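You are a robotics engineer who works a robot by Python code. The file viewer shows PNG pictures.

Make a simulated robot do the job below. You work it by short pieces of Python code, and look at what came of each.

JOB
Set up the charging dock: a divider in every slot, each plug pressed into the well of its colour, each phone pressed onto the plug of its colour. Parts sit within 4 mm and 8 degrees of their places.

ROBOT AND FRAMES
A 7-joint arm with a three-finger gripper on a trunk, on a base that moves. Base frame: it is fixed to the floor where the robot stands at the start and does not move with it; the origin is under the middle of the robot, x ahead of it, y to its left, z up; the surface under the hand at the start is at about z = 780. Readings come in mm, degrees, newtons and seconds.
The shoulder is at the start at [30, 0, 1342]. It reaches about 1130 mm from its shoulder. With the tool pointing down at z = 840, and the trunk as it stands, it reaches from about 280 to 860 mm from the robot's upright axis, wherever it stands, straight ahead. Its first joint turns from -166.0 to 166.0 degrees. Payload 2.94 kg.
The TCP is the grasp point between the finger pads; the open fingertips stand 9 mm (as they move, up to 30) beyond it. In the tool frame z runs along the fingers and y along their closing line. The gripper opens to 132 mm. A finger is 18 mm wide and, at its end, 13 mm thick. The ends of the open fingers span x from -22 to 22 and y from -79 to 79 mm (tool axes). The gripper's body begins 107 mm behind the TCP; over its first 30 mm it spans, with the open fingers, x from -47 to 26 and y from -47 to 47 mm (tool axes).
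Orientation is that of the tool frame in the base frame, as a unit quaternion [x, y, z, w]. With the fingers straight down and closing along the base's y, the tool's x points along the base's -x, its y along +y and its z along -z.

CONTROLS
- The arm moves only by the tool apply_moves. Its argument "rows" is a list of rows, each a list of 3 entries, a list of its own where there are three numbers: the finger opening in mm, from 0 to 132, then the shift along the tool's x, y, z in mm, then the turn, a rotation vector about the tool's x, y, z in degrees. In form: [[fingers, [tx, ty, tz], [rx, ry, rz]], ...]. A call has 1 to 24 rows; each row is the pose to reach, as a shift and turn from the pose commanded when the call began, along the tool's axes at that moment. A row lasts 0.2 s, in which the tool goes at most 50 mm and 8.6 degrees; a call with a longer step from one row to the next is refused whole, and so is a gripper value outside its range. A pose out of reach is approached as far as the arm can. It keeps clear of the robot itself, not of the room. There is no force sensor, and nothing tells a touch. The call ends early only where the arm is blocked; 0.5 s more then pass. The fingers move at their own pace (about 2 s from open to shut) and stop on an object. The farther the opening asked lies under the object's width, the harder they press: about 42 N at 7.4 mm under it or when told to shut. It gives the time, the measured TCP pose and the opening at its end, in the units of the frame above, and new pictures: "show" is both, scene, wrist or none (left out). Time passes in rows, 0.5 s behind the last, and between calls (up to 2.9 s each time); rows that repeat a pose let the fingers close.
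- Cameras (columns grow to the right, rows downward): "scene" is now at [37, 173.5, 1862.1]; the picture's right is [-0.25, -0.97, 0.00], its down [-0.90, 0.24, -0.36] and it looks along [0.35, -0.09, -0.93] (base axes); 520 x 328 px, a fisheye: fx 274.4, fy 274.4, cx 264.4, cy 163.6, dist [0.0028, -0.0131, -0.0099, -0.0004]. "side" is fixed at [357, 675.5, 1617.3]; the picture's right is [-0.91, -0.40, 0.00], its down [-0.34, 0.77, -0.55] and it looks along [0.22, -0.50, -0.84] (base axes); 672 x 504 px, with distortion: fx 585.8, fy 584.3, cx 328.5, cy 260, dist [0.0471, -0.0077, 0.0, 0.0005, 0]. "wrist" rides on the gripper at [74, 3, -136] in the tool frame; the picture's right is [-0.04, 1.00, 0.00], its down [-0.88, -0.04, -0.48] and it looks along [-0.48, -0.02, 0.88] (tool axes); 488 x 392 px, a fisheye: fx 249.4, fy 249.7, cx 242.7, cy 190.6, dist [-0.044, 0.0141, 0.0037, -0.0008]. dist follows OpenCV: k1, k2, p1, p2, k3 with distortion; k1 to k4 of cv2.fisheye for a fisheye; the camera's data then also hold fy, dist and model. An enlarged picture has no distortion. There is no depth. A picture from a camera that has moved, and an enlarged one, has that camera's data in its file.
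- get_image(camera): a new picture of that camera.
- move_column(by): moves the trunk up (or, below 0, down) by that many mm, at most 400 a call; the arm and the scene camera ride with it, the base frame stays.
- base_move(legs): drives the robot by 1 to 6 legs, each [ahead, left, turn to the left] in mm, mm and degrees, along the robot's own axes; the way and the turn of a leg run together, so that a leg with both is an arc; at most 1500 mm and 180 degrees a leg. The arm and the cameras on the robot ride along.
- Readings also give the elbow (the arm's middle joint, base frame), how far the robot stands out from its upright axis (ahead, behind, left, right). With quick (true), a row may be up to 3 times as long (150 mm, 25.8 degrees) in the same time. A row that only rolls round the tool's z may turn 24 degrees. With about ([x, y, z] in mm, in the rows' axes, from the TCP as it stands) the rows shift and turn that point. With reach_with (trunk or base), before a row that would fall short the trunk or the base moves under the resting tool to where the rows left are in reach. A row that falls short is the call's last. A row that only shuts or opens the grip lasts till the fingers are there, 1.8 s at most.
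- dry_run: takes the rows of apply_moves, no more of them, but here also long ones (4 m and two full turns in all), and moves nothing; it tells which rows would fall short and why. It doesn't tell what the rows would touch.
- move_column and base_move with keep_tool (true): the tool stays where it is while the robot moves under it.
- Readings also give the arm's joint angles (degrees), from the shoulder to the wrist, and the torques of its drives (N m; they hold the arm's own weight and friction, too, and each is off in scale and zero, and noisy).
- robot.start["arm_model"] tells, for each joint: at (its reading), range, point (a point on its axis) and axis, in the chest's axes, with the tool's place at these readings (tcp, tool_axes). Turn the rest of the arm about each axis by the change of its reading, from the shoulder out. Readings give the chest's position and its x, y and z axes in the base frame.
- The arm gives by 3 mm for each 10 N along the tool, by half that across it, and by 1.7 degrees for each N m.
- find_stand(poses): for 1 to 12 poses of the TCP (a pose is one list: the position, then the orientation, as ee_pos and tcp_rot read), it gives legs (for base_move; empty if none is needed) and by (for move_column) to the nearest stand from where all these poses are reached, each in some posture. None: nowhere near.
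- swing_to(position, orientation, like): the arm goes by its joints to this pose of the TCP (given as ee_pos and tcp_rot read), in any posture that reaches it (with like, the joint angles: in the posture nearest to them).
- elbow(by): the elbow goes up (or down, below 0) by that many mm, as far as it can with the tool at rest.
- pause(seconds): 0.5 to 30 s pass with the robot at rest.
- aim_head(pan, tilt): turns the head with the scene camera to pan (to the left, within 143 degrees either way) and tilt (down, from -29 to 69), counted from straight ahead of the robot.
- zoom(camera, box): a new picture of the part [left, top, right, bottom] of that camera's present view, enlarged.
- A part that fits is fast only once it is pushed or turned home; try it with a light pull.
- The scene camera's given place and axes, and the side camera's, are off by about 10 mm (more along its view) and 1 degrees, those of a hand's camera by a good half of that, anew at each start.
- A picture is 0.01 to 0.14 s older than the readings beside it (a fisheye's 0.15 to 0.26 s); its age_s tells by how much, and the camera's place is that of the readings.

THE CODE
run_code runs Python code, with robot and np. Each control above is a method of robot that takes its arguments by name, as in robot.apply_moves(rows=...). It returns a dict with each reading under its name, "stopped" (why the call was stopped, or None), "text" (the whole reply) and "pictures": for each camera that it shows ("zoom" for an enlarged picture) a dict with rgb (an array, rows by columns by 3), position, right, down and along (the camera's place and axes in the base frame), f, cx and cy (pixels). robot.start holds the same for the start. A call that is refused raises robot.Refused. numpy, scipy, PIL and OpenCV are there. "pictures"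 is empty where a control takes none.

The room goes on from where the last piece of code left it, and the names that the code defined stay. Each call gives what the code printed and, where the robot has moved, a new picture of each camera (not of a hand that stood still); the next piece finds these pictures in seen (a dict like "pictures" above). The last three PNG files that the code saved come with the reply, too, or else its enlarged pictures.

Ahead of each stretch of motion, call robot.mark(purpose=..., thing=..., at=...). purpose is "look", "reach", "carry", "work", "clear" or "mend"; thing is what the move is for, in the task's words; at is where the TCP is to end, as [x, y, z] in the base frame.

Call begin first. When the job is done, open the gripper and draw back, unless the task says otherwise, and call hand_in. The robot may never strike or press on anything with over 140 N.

Request:
begin()

```text
The code runs in /workdir/runs/start0.
time: 0.0
ee_pos: [499.6, -196.4, 1126.5]
tcp_rot: [0.0, 1.0, -0.001, 0.0]
width: 132.1
joint angles: [22.8, 10.6, 31.4, 100.7, 0.1, 37.2, -22.9]
joint torques: [0.44, -25.74, -24.98, -10.07, 0.04, -0.01, 0.31]
elbow: [235.6, -85.3, 1701.2]
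trunk travel left (down, up): [-406.0, 134.0]
robot x, y, heading: [-2.4, -5.4, 0.0]
stands out: [565.0, 270.0, 273.0, 285.0]
chest position: [6.9, -0.5, 1342.3]
chest axes: [[1.0, 0.0, -0.004], [0.0, 1.0, 0.0005], [0.004, -0.0005, 1.0]]
head pan, tilt: [-14.6, 68.8]
at 0 s; pictures: scene, wrist, side
```

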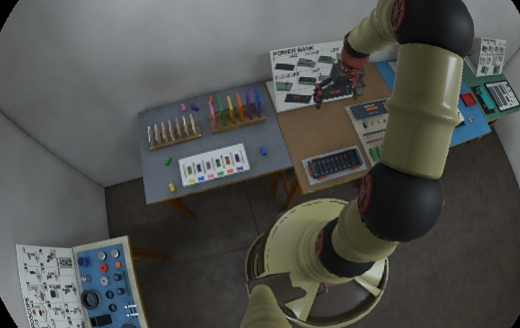

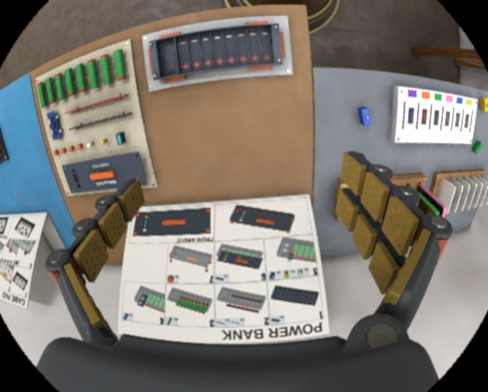

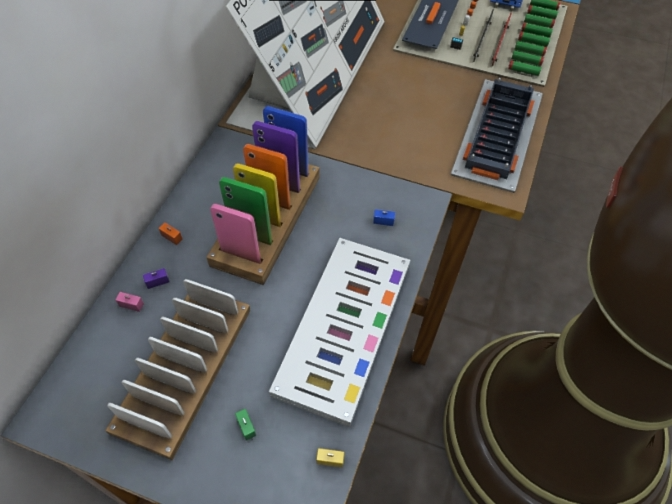

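```python
import os, json
print(os.getcwd(), os.listdir('.'))
print(robot.start.keys())
for k,v in robot.start.items():
    if k not in ('pictures',): print(k, v)
for k,v in robot.start['pictures'].items():
    print(k, {a:b for a,b in v.items() if a!='rgb'})
z1=robot.zoom(camera='side', box=[255,225,435,435])
z2=robot.zoom(camera='side', box=[90,270,270,470])
z3=robot.zoom(camera='side', box=[180,90,340,290])
```

```text
/workdir/runs/start0 ['now.json', '.link', '.new', '.mark', '.shown', 'printed.txt', 'pics']
dict_keys(['stopped', 'text', 'time', 'ee_pos', 'tcp_rot', 'width', 'joint angles', 'joint torques', 'elbow', 'trunk travel left (down, up)', 'robot x, y, heading', 'stands out', 'chest position', 'chest axes', 'head pan, tilt', 'pictures', 'arm_model'])
stopped None
text time: 0.0
ee_pos: [499.6, -196.4, 1126.5]
tcp_rot: [0.0, 1.0, -0.001, 0.0]
width: 132.1
joint angles: [22.8, 10.6, 31.4, 100.7, 0.1, 37.2, -22.9]
joint torques: [0.44, -25.74, -24.98, -10.07, 0.04, -0.01, 0.31]
elbow: [235.6, -85.3, 1701.2]
trunk travel left (down, up): [-406.0, 134.0]
robot x, y, heading: [-2.4, -5.4, 0.0]
stands out: [565.0, 270.0, 273.0, 285.0]
chest position: [6.9, -0.5, 1342.3]
chest axes: [[1.0, 0.0, -0.004], [0.0, 1.0, 0.0005], [0.004, -0.0005, 1.0]]
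head pan, tilt: [-14.6, 68.8]
time 0.0
ee_pos [499.6, -196.4, 1126.5]
tcp_rot [0.0, 1.0, -0.001, 0.0]
width 132.1
joint angles [22.8, 10.6, 31.4, 100.7, 0.1, 37.2, -22.9]
joint torques [0.44, -25.74, -24.98, -10.07, 0.04, -0.01, 0.31]
elbow [235.6, -85.3, 1701.2]
trunk travel left (down, up) [-406.0, 134.0]
robot x, y, heading [-2.4, -5.4, 0.0]
stands out [565.0, 270.0, 273.0, 285.0]
chest position [6.9, -0.5, 1342.3]
chest axes [[1.0, 0.0, -0.004], [0.0, 1.0, 0.0005], [0.004, -0.0005, 1.0]]
head pan, tilt [-14.6, 68.8]
arm_model {'at': [22.82, 10.55, 31.4, 100.74, 0.11, 37.15, -22.91], 'range': [[-164.0, 164.0], [-84.0, 118.0], [-26.0, 95.0], [2.0, 147.0], [-164.0, 164.0], [-115.0, 115.0], [-172.0, 172.0]], 'point': [[25.3, 0.6, -176.8], [24.6, 0.7, 1.2], [61.4, -15.1, 221.2], [227.1, -85.0, 360.4], [331.7, -128.9, 280.9], [489.5, -195.0, 58.3], [490.0, -195.0, -11.6]], 'axis': [[0.004, -0.0005, -1.0], [0.3879, 0.9217, 0.0011], [0.3879, 0.9217, 0.0011], [0.3879, 0.9217, 0.0011], [0.5619, -0.2355, -0.793], [0.3892, 0.9211, 0.0022], [0.007, -0.0006, -1.0]], 'slides': [False, False, False, False, False, False, False], 'tcp': [491.3, -195.1, -209.6], 'tool_axes': [[-1.0, 0.0, -0.007], [0.0, 1.0, -0.0006], [0.007, -0.0006, -1.0]]}
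scene {'position': array([  37. ,  173.5, 1862.1]), 'right': array([-2.523e-01, -9.676e-01,  5.000e-04]), 'down': array([-0.9033,  0.2354, -0.3586]), 'along': array([ 0.3469, -0.0909, -0.9335]), 'f': 274.4, 'cx': 264.4, 'cy': 163.6, 'fy': 274.4, 'dist': array([ 0.0028, -0.0131, -0.0099, -0.0004]), 'model': 'fisheye', 'age_s': 0.199}
wrist {'position': array([ 425.9, -192.9, 1261.7]), 'right': array([ 4.350e-02,  9.991e-01, -8.000e-04]), 'down': array([ 0.8797, -0.0379,  0.474 ]), 'along': array([ 0.4735, -0.0213, -0.8805]), 'f': 249.4, 'cx': 242.7, 'cy': 190.6, 'fy': 249.7, 'dist': array([-0.044 ,  0.0141,  0.0037, -0.0008]), 'model': 'fisheye', 'age_s': 0.182}
side {'position': array([ 357. ,  675.5, 1617.3]), 'right': array([-0.9146, -0.4043,  0.    ]), 'down': array([-0.3384,  0.7655, -0.5472]), 'along': array([ 0.2212, -0.5005, -0.837 ]), 'f': 585.8, 'cx': 328.5, 'cy': 260.0, 'fy': 584.3, 'dist': array([ 0.0471, -0.0077,  0.    ,  0.0005,  0.    ]), 'model': 'radial', 'age_s': 0.038}
at 0 s; pictures: 002_zoom.png, 003_zoom.png, 004_zoom.png
```

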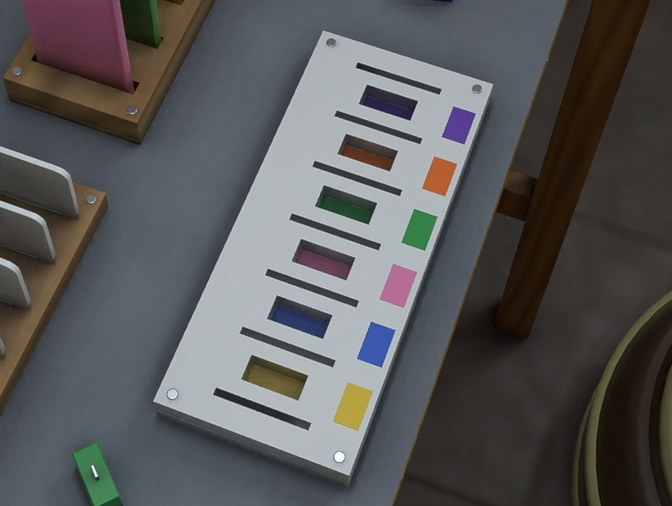

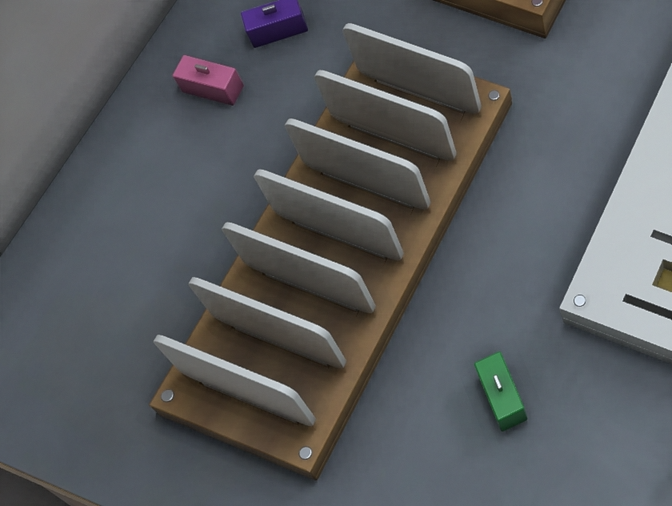

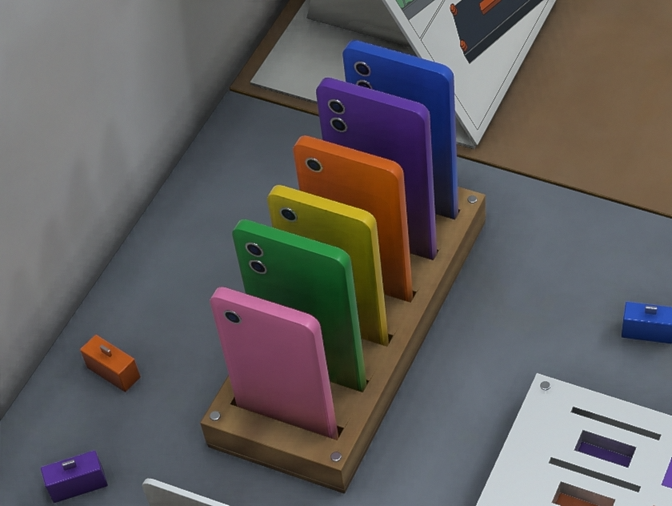

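```python
for k,v in z1['pictures'].items():
    print(k, {a:b for a,b in v.items() if a!='rgb'}, v['rgb'].shape)
print(os.listdir('pics'))
s1=robot.zoom(camera='scene', box=[160,125,275,200])
s2=robot.zoom(camera='scene', box=[135,95,220,160])
s3=robot.zoom(camera='scene', box=[195,80,280,145])
for s in (s1,s2,s3):
  for k,v in s['pictures'].items():
    print(k, {a:b for a,b in v.items() if a!='rgb'}, v['rgb'].shape)
```

```text
zoom {'position': array([ 357. ,  675.5, 1617.3]), 'right': array([-0.9146, -0.4043,  0.    ]), 'down': array([-0.3384,  0.7655, -0.5472]), 'along': array([ 0.2212, -0.5005, -0.837 ]), 'f': 1411.6, 'cx': 296.4, 'cy': 84.4, 'age_s': 0.038} (506, 672, 3)
['001_scene.png', '004_zoom.png', '000_scene.png', '003_zoom.json', '002_zoom.json', '000_wrist.json', '000_scene.json', '001_wrist.json', '001_side.png', '001_side.json', '001_wrist.png', '000_wrist.png', '004_zoom.json', '000_side.json', '003_zoom.png', '002_zoom.png', '001_scene.json', '000_side.png']
zoom {'position': array([  37. ,  173.5, 1862.1]), 'right': array([-2.523e-01, -9.676e-01,  5.000e-04]), 'down': array([-0.9033,  0.2354, -0.3586]), 'along': array([ 0.3469, -0.0909, -0.9335]), 'f': 1176.6, 'cx': 473.8, 'cy': 264.9, 'age_s': 0.199} (520, 520, 3)
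zoom {'position': array([  37. ,  173.5, 1862.1]), 'right': array([-2.523e-01, -9.676e-01,  5.000e-04]), 'down': array([-0.9033,  0.2354, -0.3586]), 'along': array([ 0.3469, -0.0909, -0.9335]), 'f': 1449.0, 'cx': 756.4, 'cy': 469.7, 'age_s': 0.199} (520, 520, 3)
zoom {'position': array([  37. ,  173.5, 1862.1]), 'right': array([-2.523e-01, -9.676e-01,  5.000e-04]), 'down': array([-0.9033,  0.2354, -0.3586]), 'along': array([ 0.3469, -0.0909, -0.9335]), 'f': 1595.0, 'cx': 425.8, 'cy': 570.6, 'age_s': 0.199} (520, 520, 3)
at 0 s; pictures: 005_zoom.png, 006_zoom.png, 007_zoom.png
```

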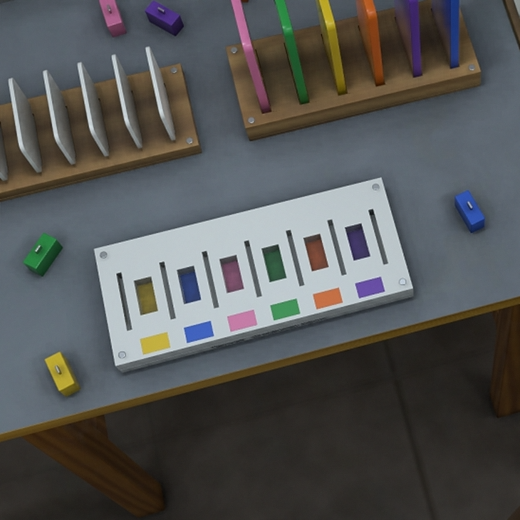

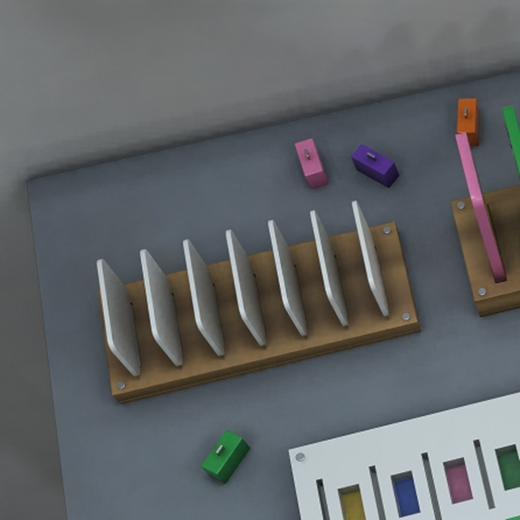

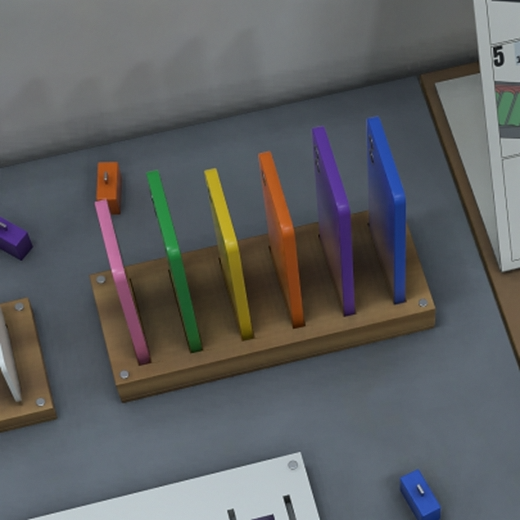

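```python
import cv2
from PIL import Image
from scipy.spatial.transform import Rotation as Rot
from scipy.optimize import least_squares
np.set_printoptions(precision=2, suppress=True, linewidth=160)
def P(r,k='zoom'): return r['pictures'][k]
def Rc(c):
    M=np.array([c['right'],c['down'],c['along']],float)
    U,S,Vt=np.linalg.svd(M); return U@Vt
def ray(c,uv):
    u,v=uv
    x=(u-c['cx'])/c['f']; y=(v-c['cy'])/c.get('fy',c['f'])
    if c.get('model')=='fisheye':
        p=cv2.fisheye.undistortPoints(np.array([[[x,y]]],float),np.eye(3),np.array(c['dist'],float))[0,0]; x,y=p
    elif c.get('model')=='radial':
        p=cv2.undistortPoints(np.array([[[x,y]]],float),np.eye(3),np.array(c['dist'],float))[0,0]; x,y=p
    d=Rc(c).T@np.array([x,y,1.]); return np.array(c['position'],float), d/np.linalg.norm(d)
def tri(obs):
    A=np.zeros((3,3)); b=np.zeros(3); rs=[]
    for c,uv in obs:
        o,d=ray(c,uv); M=np.eye(3)-np.outer(d,d); A+=M; b+=M@o; rs.append((o,M))
    p=np.linalg.solve(A,b)
    return p,[round(float(np.linalg.norm(M@(p-o))),1) for o,M in rs]
def onz(c,uv,z):
    o,d=ray(c,uv); return o+d*(z-o[2])/d[2]
Z1,Z2,Z3,S1,S2,S3=[P(r) for r in (z1,z2,z3,s1,s2,s3)]
for n,a,b in [('dockFR',(331,42),(375,187)),('dockNR',(477,89),(402,282)),('dockFL',(172,394),(104,255)),('dockNL',(339,457),(122,354))]:
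    print(n,tri([(Z1,a),(S1,b)]))
for n,a,b in [('divNR',(494,95),(405,316)),('divFL',(167,396),(104,290)),('divNL',(306,453),(121,385)),('green',(498,381),(220,449)),('pink',(202,69),(307,154)),('purple',(269,8),(371,156)),('d7topfar',(346,27),(355,202)),('d1topfar',(157,338),(100,261))]:
    print(n,tri([(Z2,a),(S2,b)]))
for n,a,b in [('phNR',(472,199),(422,303)),('phFL',(215,415),(101,280)),('phNL',(336,457),(124,374)),('orange',(105,349),(106,177)),('blue',(651,309),(421,489)),('pinktopfar',(216,290),(101,203)),('bluetopfar',(349,42),(373,119))]:
    print(n,tri([(Z3,a),(S3,b)]))
print(tri([(robot.start['pictures']['side'],(330,455)),(S1,(59,370))]))
```

```text
dockFR (array([557.76, 139.73, 782.4 ]), [12.3, 12.3])
dockNR (array([448.83, 136.79, 785.47]), [11.4, 11.4])
dockFL (array([550.33, 417.85, 776.32]), [7.1, 7.1])
dockNL (array([440.37, 414.24, 782.57]), [5.9, 5.9])
divNR (array([660.86, 315.89, 771.93]), [9.5, 9.5])
divFL (array([745.84, 560.97, 768.43]), [4.2, 4.2])
divNL (array([655.54, 556.38, 765.47]), [5.1, 5.1])
green (array([571.77, 479.75, 778.77]), [5.9, 5.9])
pink (array([844.4 , 374.28, 768.52]), [10.2, 10.2])
purple (array([826.83, 319.07, 772.29]), [11.4, 11.4])
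d7topfar (array([748.76, 332.27, 821.85]), [10.0, 10.0])
d1topfar (array([744.33, 543.81, 818.11]), [6.5, 6.5])
phNR (array([669.16,  11.1 , 785.74]), [15.2, 15.2])
phFL (array([753.1 , 250.15, 778.94]), [12.0, 12.0])
phNL (array([663.38, 247.72, 781.61]), [10.5, 10.5])
orange (array([853.54, 229.66, 771.92]), [13.3, 13.3])
blue (array([513.98,  51.28, 784.61]), [12.8, 12.8])
pinktopfar (array([740.62, 230.4 , 896.54]), [12.8, 12.8])
bluetopfar (array([748.2 ,  27.67, 920.86]), [16.2, 16.2])
(array([439.68, 475.09, 781.03]), [5.4, 5.4])
at 0 s; pictures: none, as the robot has not moved
```

```python
g1=robot.zoom(camera='scene', box=[300,45,380,125])
g2=robot.zoom(camera='wrist', box=[320,135,470,345])
g3=robot.zoom(camera='wrist', box=[30,165,180,350])
```

```text
at 0 s; pictures: 008_zoom.png, 009_zoom.png, 010_zoom.png
```

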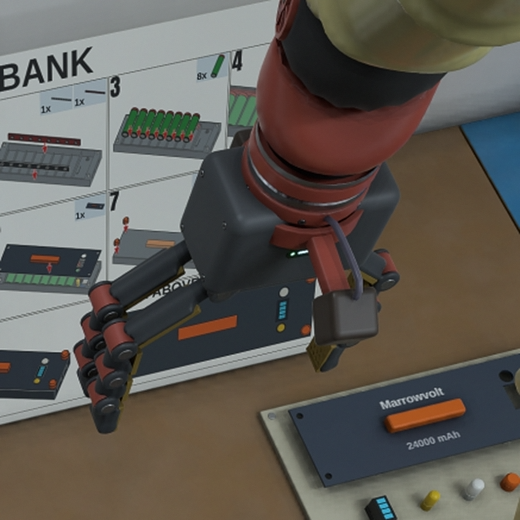

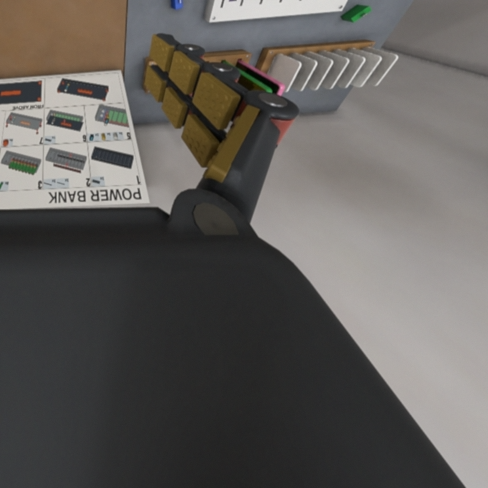

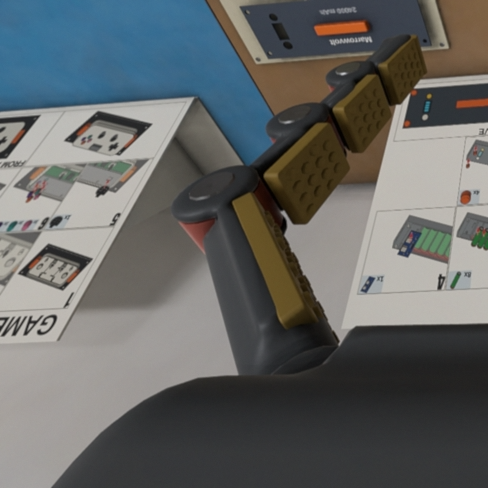

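```python
p1=robot.zoom(camera='side', box=[290,335,402,419])
p2=robot.zoom(camera='side', box=[225,395,355,480])
p3=robot.zoom(camera='wrist', box=[345,70,488,230])
```

```text
at 0 s; pictures: 011_zoom.png, 012_zoom.png, 013_zoom.png
```

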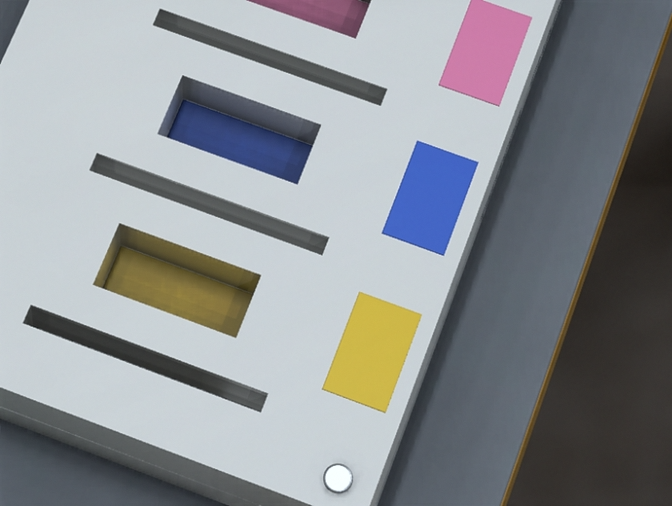

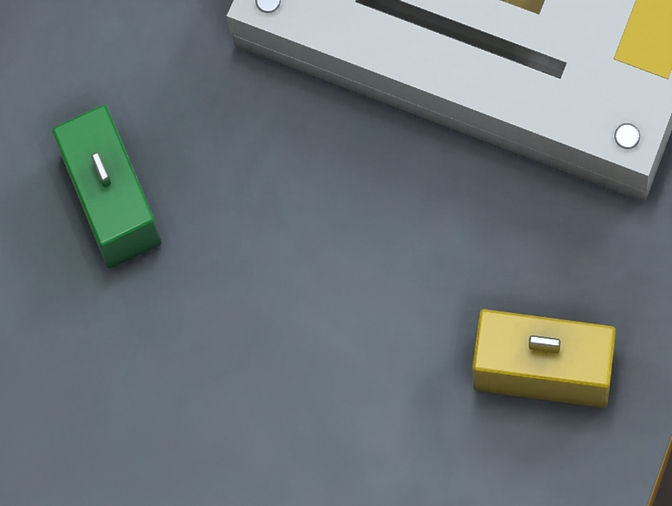

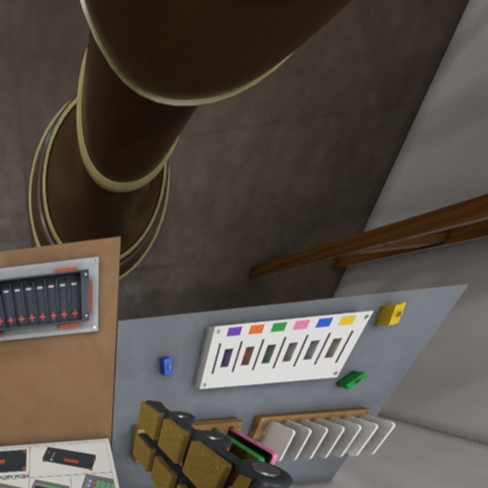

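```python
import pickle
def mosaic(camera, box, step, F, size=None):
    """stitch enlarged pictures into one pinhole picture with focal F"""
    l,t,r,b=box; sw,sh=step; tiles=[]
    nx=int(np.ceil((r-l-sw)/(sw*0.85)))+1; ny=int(np.ceil((b-t-sh)/(sh*0.85)))+1
    for y in np.linspace(t,b-sh,max(ny,1)):
        for x in np.linspace(l,r-sw,max(nx,1)):
            tiles.append(P(robot.zoom(camera=camera,box=[int(round(x)),int(round(y)),int(round(x))+sw,int(round(y))+sh])))
    xs=[];ys=[]
    for c in tiles:
        h,w=c['rgb'].shape[:2]
        xs+=[(-c['cx'])/c['f'],(w-1-c['cx'])/c['f']]; ys+=[(-c['cy'])/c['f'],(h-1-c['cy'])/c['f']]
    x0,x1,y0,y1=min(xs),max(xs),min(ys),max(ys)
    W=int((x1-x0)*F)+1;H=int((y1-y0)*F)+1; cx=-x0*F; cy=-y0*F
    acc=np.zeros((H,W,3),np.float32); ws=np.zeros((H,W),np.float32)
    for c in tiles:
        h,w=c['rgb'].shape[:2]; s=F/c['f']
        M=np.array([[s,0,cx-s*c['cx']],[0,s,cy-s*c['cy']]])
        wx=np.minimum(np.arange(w)+.5,w-.5-np.arange(w)); wy=np.minimum(np.arange(h)+.5,h-.5-np.arange(h))
        wt=np.minimum(np.minimum(wx[None,:],wy[:,None]),60).astype(np.float32)
        im=cv2.warpAffine(c['rgb'].astype(np.float32),M,(W,H),flags=cv2.INTER_CUBIC,borderMode=cv2.BORDER_REPLICATE)
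        wt=cv2.warpAffine(wt,M,(W,H))
        acc+=im*wt[...,None]; ws+=wt
    out=np.clip(acc/np.maximum(ws,1e-6)[...,None],0,255).astype(np.uint8)
    c=tiles[0]
    for k in ('position','right','down','along'):
        assert all(np.allclose(t_[k],c[k],atol=2e-3 if k!='position' else .3) for t_ in tiles),k
    return dict(rgb=out,position=c['position'],right=c['right'],down=c['down'],along=c['along'],f=F,cx=cx,cy=cy)
MS0=mosaic('side',[0,90,470,500],(112,84),3500.)
print(MS0['rgb'].shape,MS0['cx'],MS0['cy'])
MC0=mosaic('scene',[130,70,310,215],(60,60),1800.)
print(MC0['rgb'].shape,MC0['cx'],MC0['cy'])
Image.fromarray(MS0['rgb']).resize((MS0['rgb'].shape[1]//2,MS0['rgb'].shape[0]//2),Image.LANCZOS).save('ms0.png')
Image.fromarray(MC0['rgb']).save('mc0.png')
pickle.dump((MS0,MC0),open('m0.pkl','wb'))
```

```text
(2445, 2787, 3) 1944.0597976600916 1015.5517682147422
(1111, 1354, 3) 1004.8534306882851 714.4529152797165
at 0 s; pictures: ms0.png, mc0.png
```

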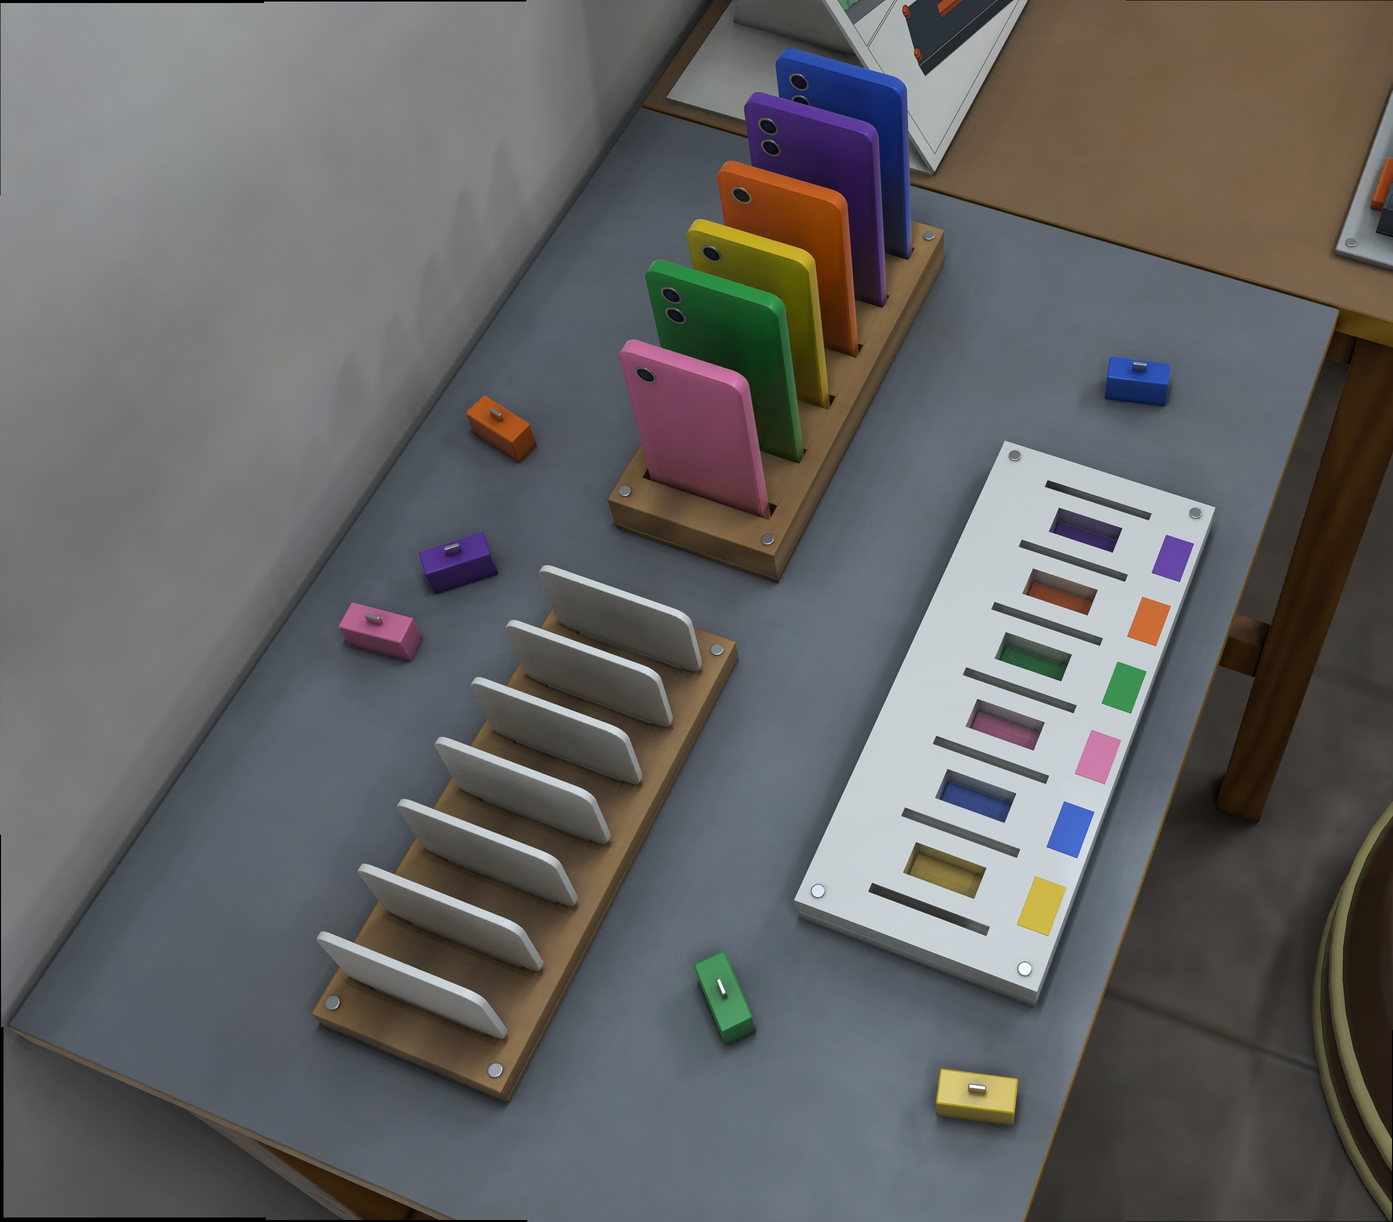

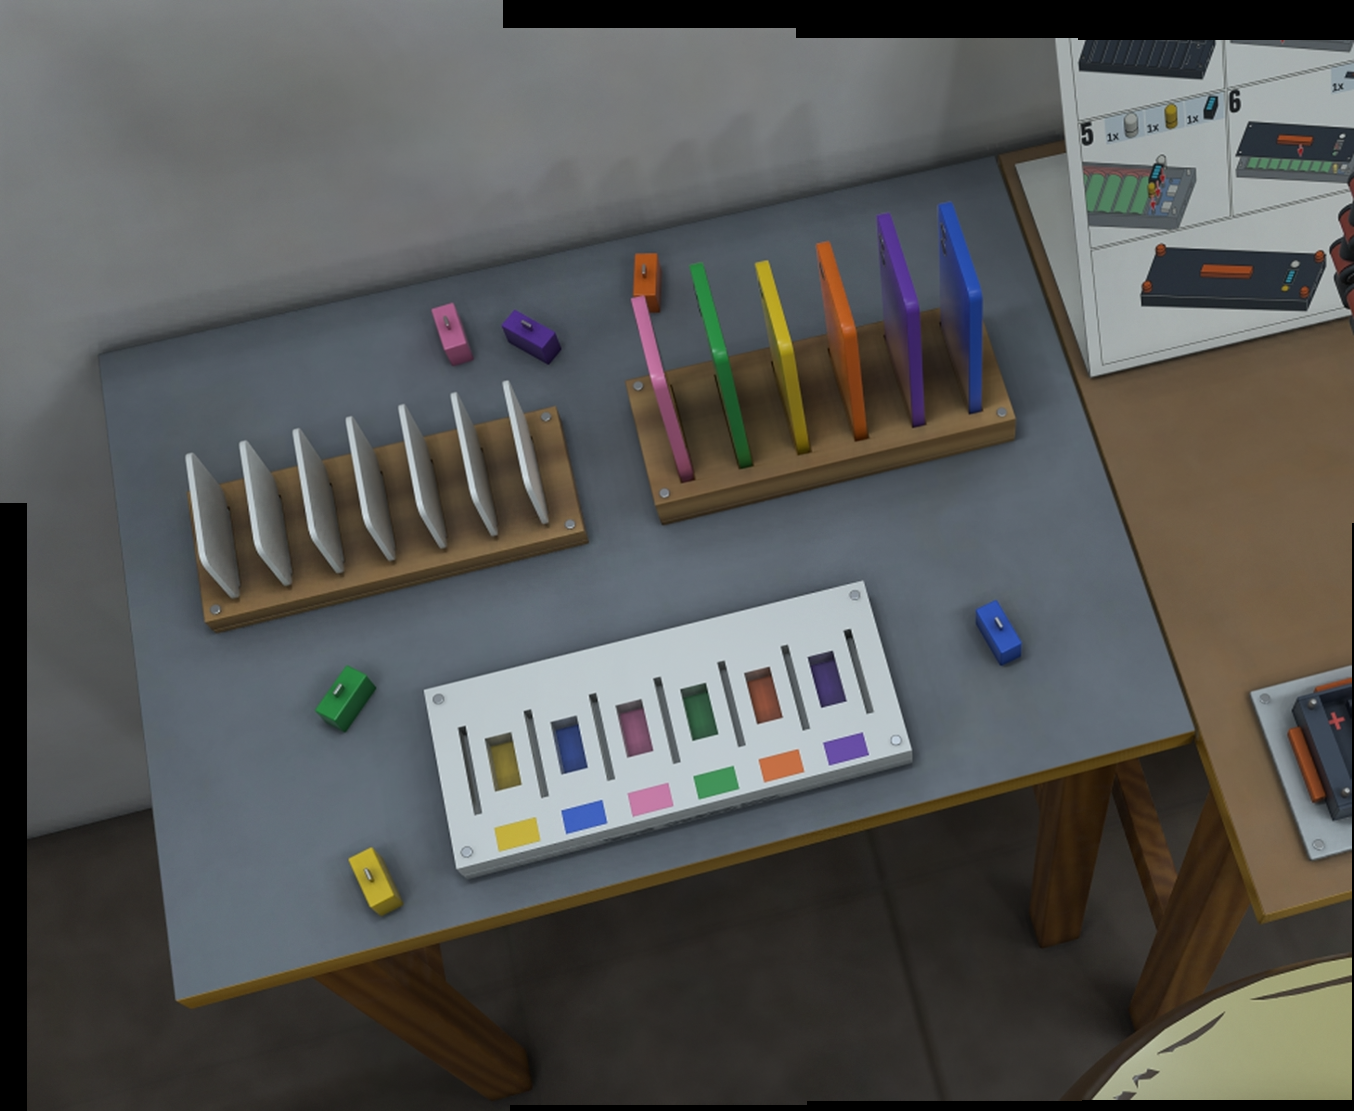

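```python
w0=P(robot.zoom(camera='wrist', box=[395,82,475,150]))
print({a:b for a,b in w0.items() if a!='rgb'})
def show(c,box,scale,name,grid=None,pts=None):
    l,t,r,b=[int(v) for v in box]
    im=Image.fromarray(c['rgb'] if isinstance(c,dict) else c).crop((l,t,r,b)).resize((int((r-l)*scale),int((b-t)*scale)),Image.BICUBIC)
    a=np.array(im)
    if grid:
        for x in range((l//grid+1)*grid,r,grid):
            X=int((x-l+.5)*scale); cv2.line(a,(X,0),(X,8),(255,255,0),1); cv2.putText(a,str(x),(X+2,18),0,.4,(255,255,0),1)
        for y in range((t//grid+1)*grid,b,grid):
            Y=int((y-t+.5)*scale); cv2.line(a,(0,Y),(8,Y),(255,255,0),1); cv2.putText(a,str(y),(10,Y+4),0,.4,(255,255,0),1)
    if pts is not None:
        for p in pts:
            cv2.drawMarker(a,(int((p[0]-l+.5)*scale),int((p[1]-t+.5)*scale)),(255,0,0),cv2.MARKER_CROSS,9,1)
    Image.fromarray(a).save(name)
show(w0,[0,0,488,488],2,'w0.png',grid=50)
w1=P(robot.zoom(camera='wrist', box=[225,5,325,105]))
print({a:b for a,b in w1.items() if a!='rgb'})
show(w1,[0,0,488,488],2,'w1.png',grid=50)
```

```text
{'position': array([ 425.9, -192.9, 1261.7]), 'right': array([ 0.04,  1.  , -0.  ]), 'down': array([ 0.88, -0.04,  0.47]), 'along': array([ 0.47, -0.02, -0.88]), 'f': 552.0, 'cx': -398.8, 'cy': 503.9, 'age_s': 0.182}
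{'position': array([ 425.9, -192.9, 1261.7]), 'right': array([ 0.04,  1.  , -0.  ]), 'down': array([ 0.88, -0.04,  0.47]), 'along': array([ 0.47, -0.02, -0.88]), 'f': 757.9, 'cx': 109.3, 'cy': 760.5, 'age_s': 0.182}
at 0 s; pictures: w0.png, w1.png
```

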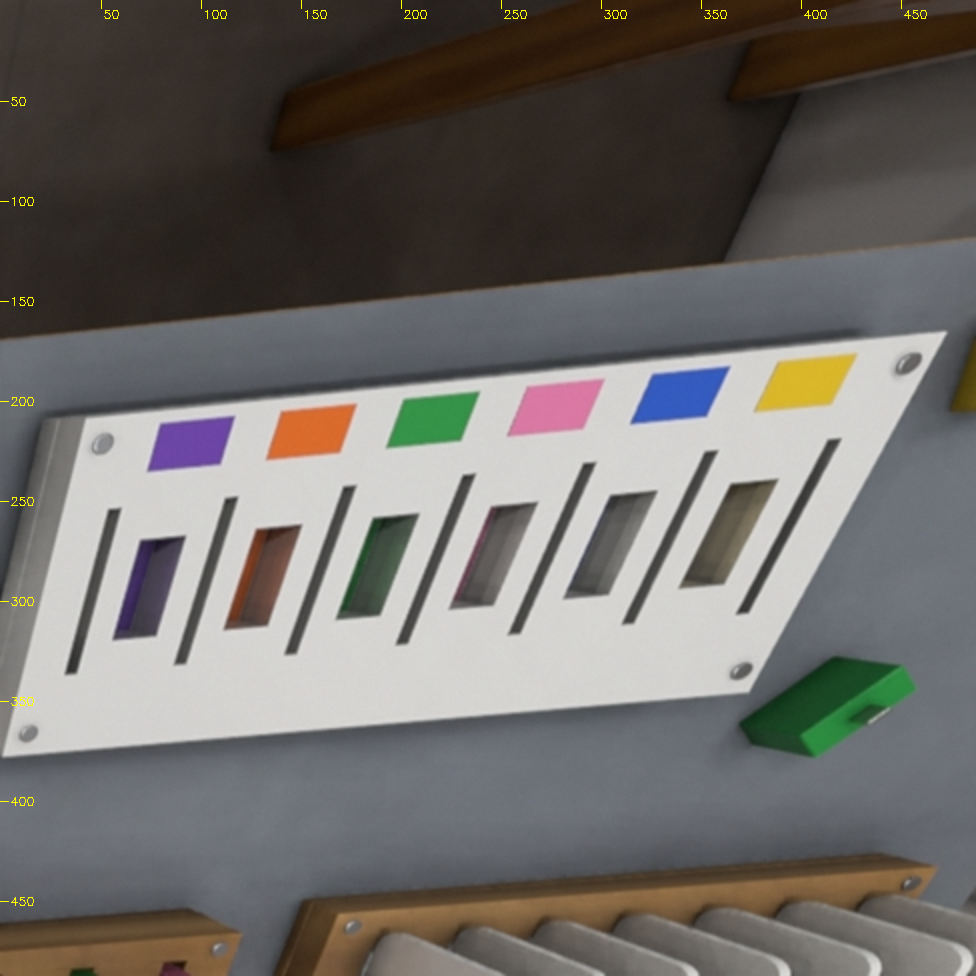

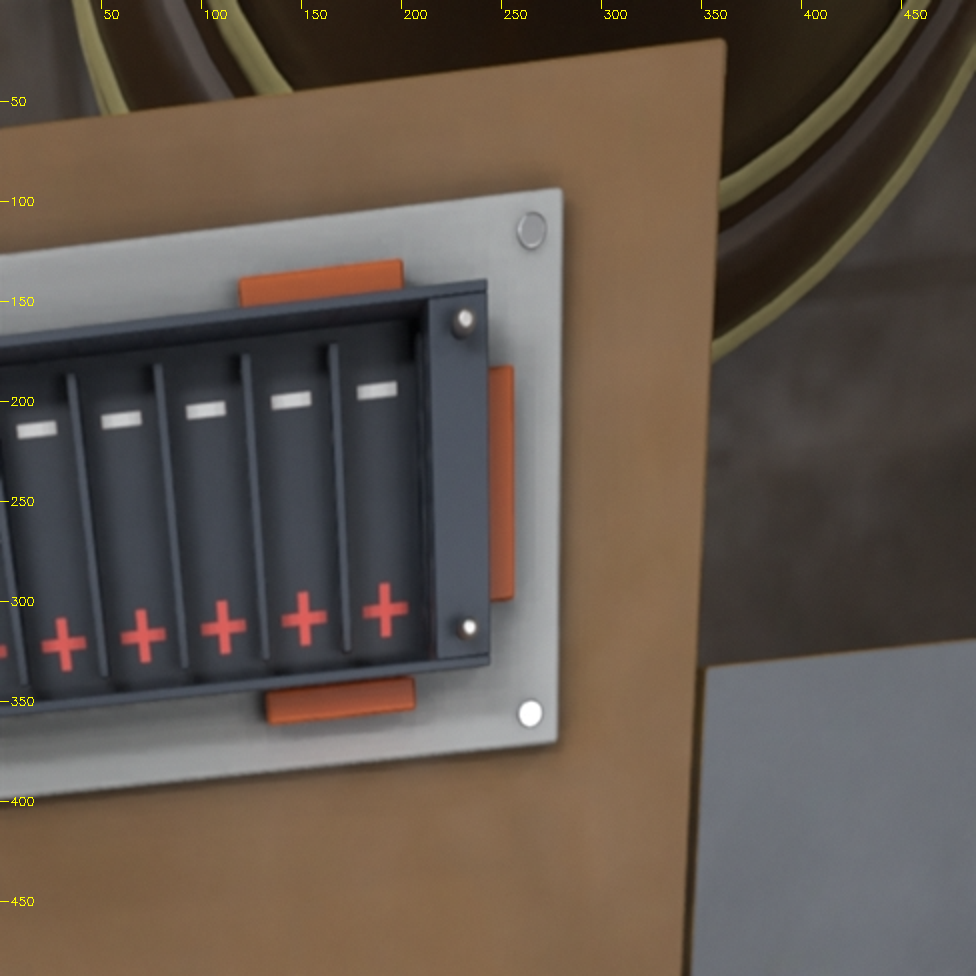

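```python
def corr(c,p):
    """camera with correction p = [shift in cam axes (3), rotvec deg in cam axes (3)]"""
    R=Rc(c); R2=Rot.from_rotvec(np.radians(p[3:6])).as_matrix()@R
    d=dict(c); d['position']=np.array(c['position'])+R.T@p[:3]; d['right'],d['down'],d['along']=R2; d['R']=R2
    return d
def proj(c,X):
    X=np.atleast_2d(X); R=c['R'] if 'R' in c else Rc(c)
    q=(X-np.array(c['position']))@R.T
    assert c.get('model') is None
    return np.c_[c['f']*q[:,0]/q[:,2]+c['cx'],c['f']*q[:,1]/q[:,2]+c['cy']]
h=lambda u,v:(2*u+.5,2*v+.5); hh=lambda u,v:(u/2-.25,v/2-.25)
OBS={ # name:(group,{cam:uv})
'dcFR':('dock',dict(s=h(1005,441),c=(863,581),w0=hh(3,757))),
'dcNR':('dock',dict(s=h(1215,507),c=(912,752),w0=hh(86,417))),
'dcNL':('dock',dict(s=h(1036,990),c=(457,868),w0=hh(947,331))),
'dcFL':('dock',dict(s=h(795,900),c=(424,689),w0=hh(749,692))),
'dsFR':('ds',dict(s=h(1014,455),c=(855,595),w0=hh(29,733))),
'dsNR':('ds',dict(s=h(1195,513),c=(896,740),w0=hh(104,443))),
'dsNL':('ds',dict(s=h(1024,968),c=(467,852),w0=hh(910,363))),
'dsFL':('ds',dict(s=h(818,891),c=(438,699),w0=hh(742,670))),
'rsNR':('rs',dict(s=h(717,650),c=(570,524),w0=hh(353,927))),
'rsNL':('rs',dict(s=h(495,1070),c=(216,609),w0=hh(912,883))),
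'rsFL':('rs',dict(s=h(333,1002))),
'rsFR':('rs',dict(c=(546,417))),
'psNR':('ps',dict(s=h(929,236),c=(1001,412))),
'psFL':('ps',dict(s=h(625,491),c=(638,386))),
'psNL':('ps',dict(s=h(768,539),c=(664,493),w0=hh(220,948))),
'tFL':('t',dict(s=h(8,1027),c=(99,353))),
'tFR':('t',dict(s=h(643,107),c=(997,157))),
'tNR':('t',dict(s=h(1338,310),c=(1194,733),w1=hh(707,668))),
'tNL':('t',dict(c=(177,999))),
't2NL':('t2',dict(c=(1262,914),w1=hh(724,40))),
'pb1':('pb',dict(s=h(1351,243),c=(1265,699),w1=hh(531,713))),
'pb2':('pb',dict(c=(1318,845),w1=hh(532,229))),
}
CAM=dict(s=(MS0,0),c=(MC0,1),w0=(w0,2),w1=(w1,2))
groups=sorted({g for g,_ in OBS.values()}); names=list(OBS)
def unpack(x):
    cp=x[:18].reshape(3,6); gz=dict(zip(groups,x[18:18+len(groups)])); xy=x[18+len(groups):].reshape(-1,2)
    return cp,gz,{n:np.r_[xy[i],gz[OBS[n][0]]] for i,n in enumerate(names)}
def res(x):
    cp,gz,pts=unpack(x); r=[]
    cams={k:corr(c,cp[i]) for k,(c,i) in CAM.items()}
    for n,(g,o) in OBS.items():
        for k,uv in o.items(): r+=list((proj(cams[k],pts[n])[0]-uv)/dict(s=1.5,c=.8,w0=.5,w1=.5)[k])
    for i,s in enumerate([1,1,.55]): r+=list(cp[i]/(s*np.array([6,6,10,.7,.7,.7])))
    return np.array(r)
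x0=np.r_[np.zeros(18),[780]*len(groups),np.concatenate([onz(CAM[list(o)[0]][0],list(o.values())[0],780)[:2] for g,o in OBS.values()])]
sol=least_squares(res,x0); cp,gz,pts=unpack(sol.x)
print(cp,gz,np.sqrt(np.mean(sol.fun**2))); 
cov=np.linalg.inv(sol.jac.T@sol.jac); print(np.sqrt(np.diag(cov))[:30])
for n in names: print(n,pts[n])
```

```text
[[  1.44  -4.58   1.89   0.31  -0.44   0.04]
 [ -0.84  -7.8  -16.94  -0.55  -0.12   1.53]
 [  1.41  -3.02   5.43  -0.16   0.33  -0.09]] {'dock': np.float64(798.0872442206995), 'ds': np.float64(798.7319247586216), 'pb': np.float64(780.6760671114614), 'ps': np.float64(805.089284249949), 'rs': np.float64(793.8696170702852), 't': np.float64(772.4787481117194), 't2': np.float64(772.9386238233224)} 0.549255407721886
[4.42 4.4  6.16 0.16 0.18 0.23 3.76 3.79 6.28 0.16 0.18 0.24 3.09 2.9  4.46 0.13 0.14 0.23 6.15 6.14 6.39 6.13 6.2  6.43 6.4  3.69 3.31 3.31 3.12 3.63]
dcFR [565.94 133.6  798.09]
dcNR [440.61 127.28 798.09]
dcNL [428.01 419.7  798.09]
dcFL [552.82 426.08 798.09]
dsFR [556.67 140.99 798.73]
dsNR [449.63 136.02 798.73]
dsNL [437.24 412.37 798.73]
dsFL [544.02 417.66 798.73]
rsNR [653.86 317.67 793.87]
rsNL [643.38 554.16 793.87]
rsFL [730.61 557.77 793.87]
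rsFR [740.02 321.88 793.87]
psNR [667.12  15.5  805.09]
psFL [743.55 255.09 805.09]
psNL [656.54 250.91 805.09]
tFL [876.13 627.74 772.48]
tFR [902.88 -37.   772.48]
tNR [421.57 -58.28 772.48]
tNL [391.96 604.14 772.48]
t2NL [291.53 -67.7  772.94]
pb1 [ 430.26 -107.91  780.68]
pb2 [ 325.86 -112.85  780.68]
at 0 s; pictures: none, as the robot has not moved
```

```python
cS=corr(MS0,cp[0]); cC=corr(MC0,cp[1]); cW=corr(w0,cp[2])
dc=(pts['dcFR']+pts['dcNR']+pts['dcNL']+pts['dcFL'])/4
v=pts['dcFL']+pts['dcNL']-pts['dcFR']-pts['dcNR']; yaw=np.arctan2(-v[0],v[1]); print(dc,np.degrees(yaw))
ex=np.array([np.cos(yaw),np.sin(yaw),0]); ey=np.array([-np.sin(yaw),np.cos(yaw),0]); ez=np.array([0,0,1.])
def rectify(c,O,U,V,ur,vr,s,name=None,grid=10,lines=None):
    us=np.arange(ur[0],ur[1],np.sign(ur[1]-ur[0])/s); vs=np.arange(vr[0],vr[1],np.sign(vr[1]-vr[0])/s)
    X=O+us[None,:,None]*U+vs[:,None,None]*V
    uv=proj(c,X.reshape(-1,3)).reshape(len(vs),len(us),2).astype(np.float32)
    a=cv2.remap(c['rgb'],uv[...,0],uv[...,1],cv2.INTER_CUBIC)
    if grid:
        for u in range(int(np.ceil(min(ur)/grid))*grid,int(max(ur))+1,grid):
            X_=int(abs(u-ur[0])*s); cv2.line(a,(X_,0),(X_,8),(255,255,0),1); cv2.putText(a,str(u),(X_-8,20),0,.35,(255,255,0),1)
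        for v in range(int(np.ceil(min(vr)/grid))*grid,int(max(vr))+1,grid):
            Y_=int(abs(v-vr[0])*s); cv2.line(a,(0,Y_),(8,Y_),(255,255,0),1); cv2.putText(a,str(v),(10,Y_+4),0,.35,(255,255,0),1)
    if lines:
        for L in lines:
            q=np.array([[(u-ur[0])*np.sign(ur[1]-ur[0])*s,(v-vr[0])*np.sign(vr[1]-vr[0])*s] for u,v in L])
            cv2.polylines(a,[np.round(q*16).astype(np.int32)],False,(255,0,0),1,cv2.LINE_AA,4)
    if name: Image.fromarray(a).save(name)
    return a
rectify(cS,dc,ey,ex,(160,-160),(75,-75),4,'r1.png');
rc=(pts['rsNR']+pts['rsNL']+pts['rsFL']+pts['rsFR'])/4; print(rc)
rectify(cC,rc,ey,ex,(160,-160),(100,-75),4,'r2.png');
pc=(pts['psNR']+pts['psFL'])/2; print(pc)
rectify(cC,pc,ey,ex,(160,-160),(150,-75),4,'r3.png');
```

```text
[496.84 276.67 798.09] 2.5180916878014163
[691.97 437.87 793.87]
[705.34 135.3  805.09]
at 0 s; pictures: r1.png, r2.png, r3.png
```

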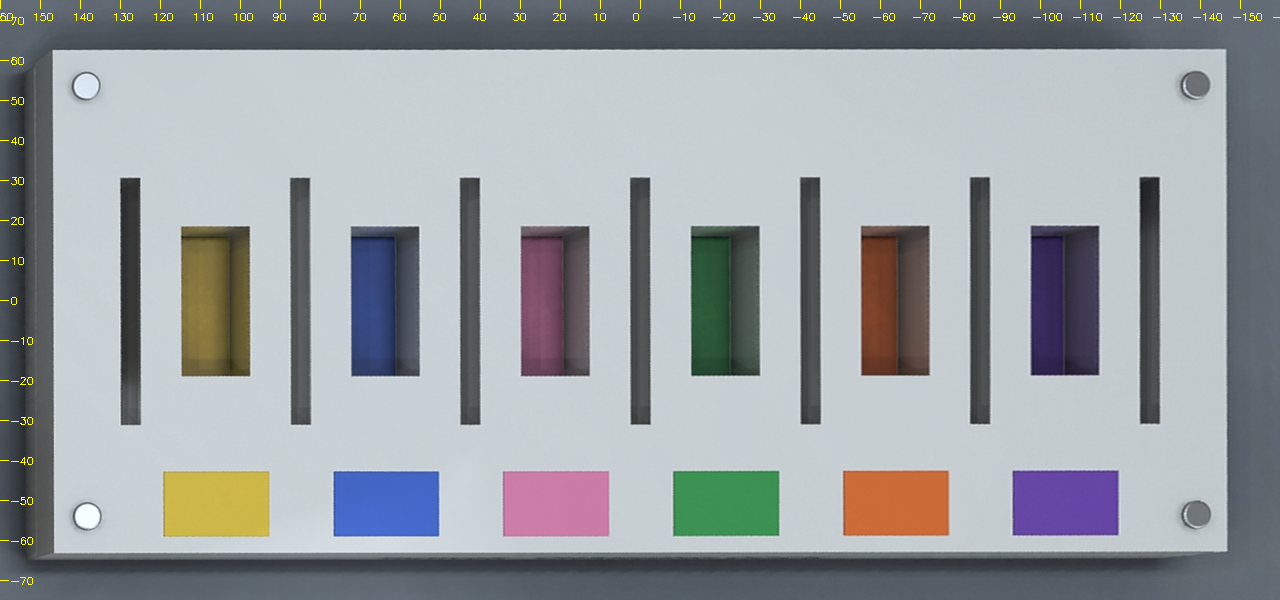

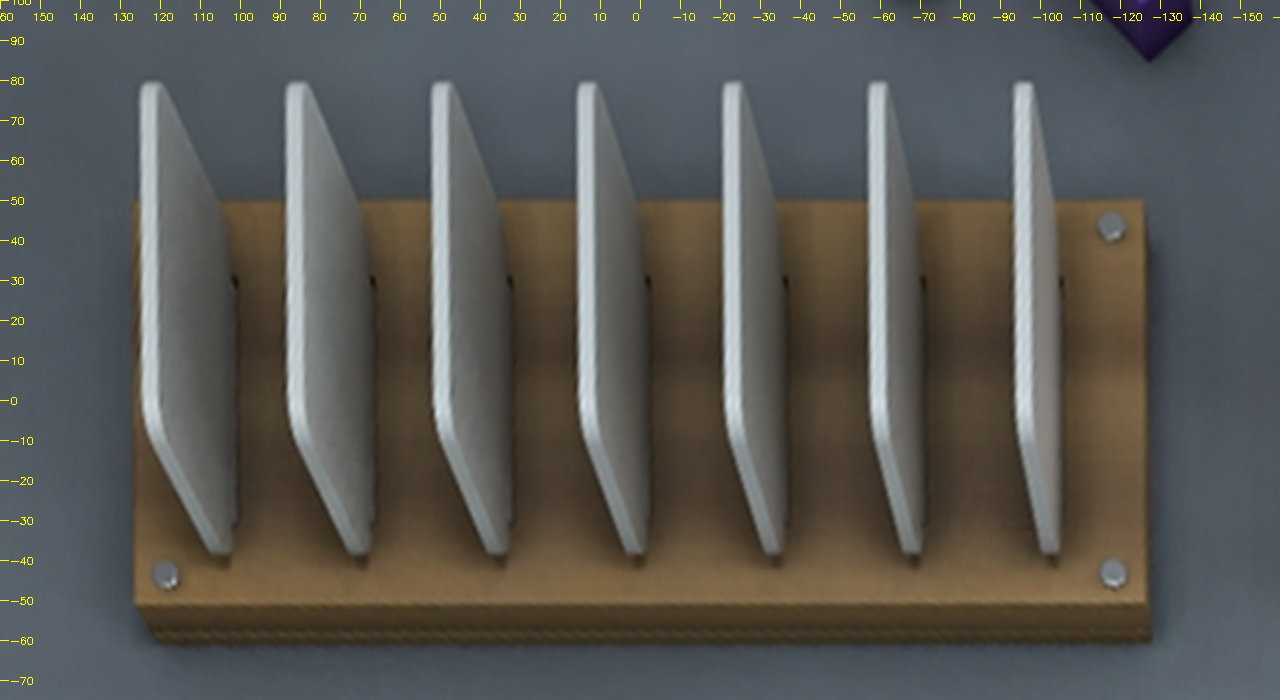

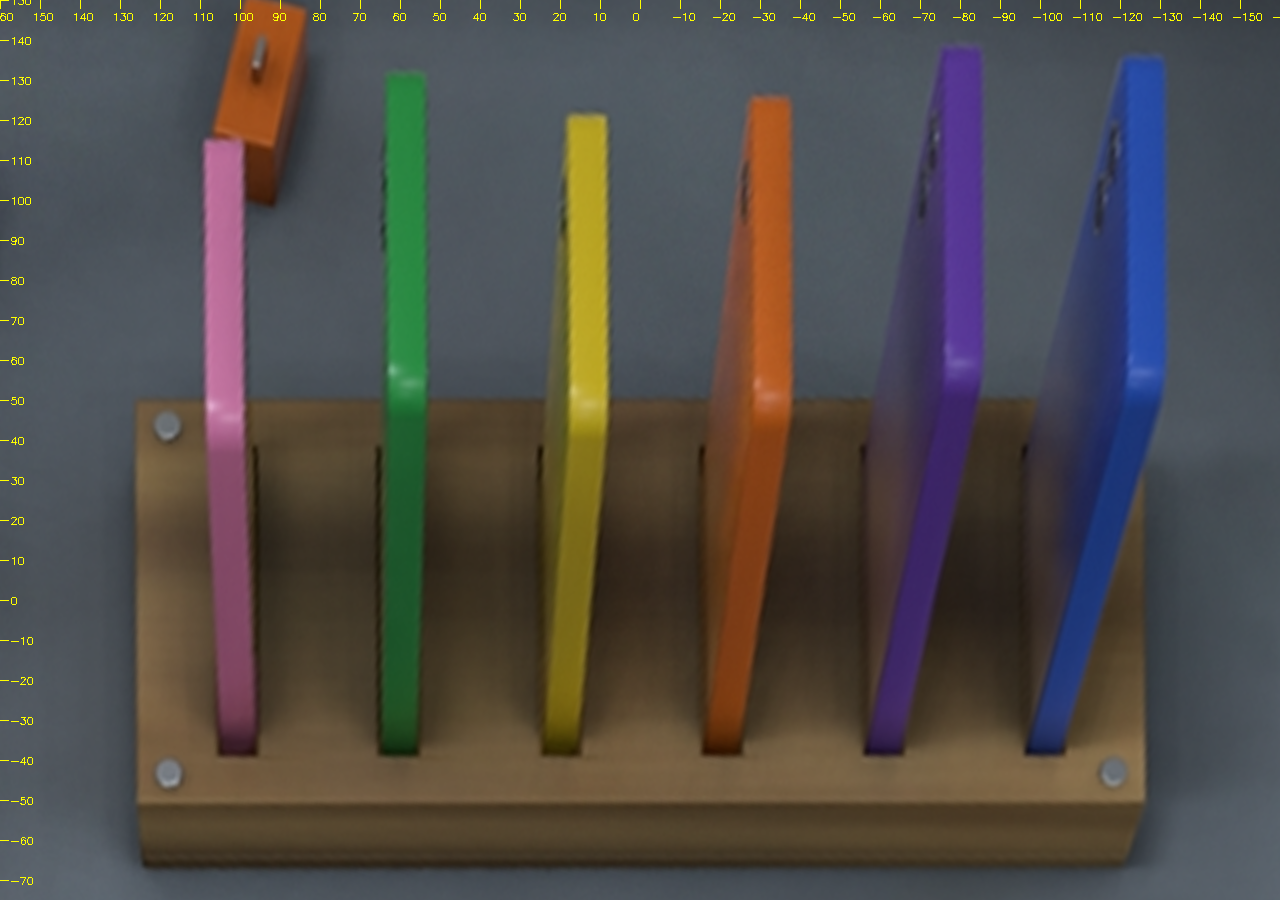

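```python
rt=rc.copy(); rt[2]-=0.7
a=rectify(cS,rt+ey*(3*34.3+2),ex,ez,(70,-70),(90,-30),7,'r1.png');
pt=pc.copy(); pt[2]-=0.7
a=rectify(cS,pt+ey*(2.5*40.4+4.3),ex,ez,(70,-70),(160,-40),5,'r2.png');
show(MS0,[1340,1860,2100,2300],1.7,'r3.png',grid=50)
```

```text
at 0 s; pictures: r1.png, r2.png, r3.png
```

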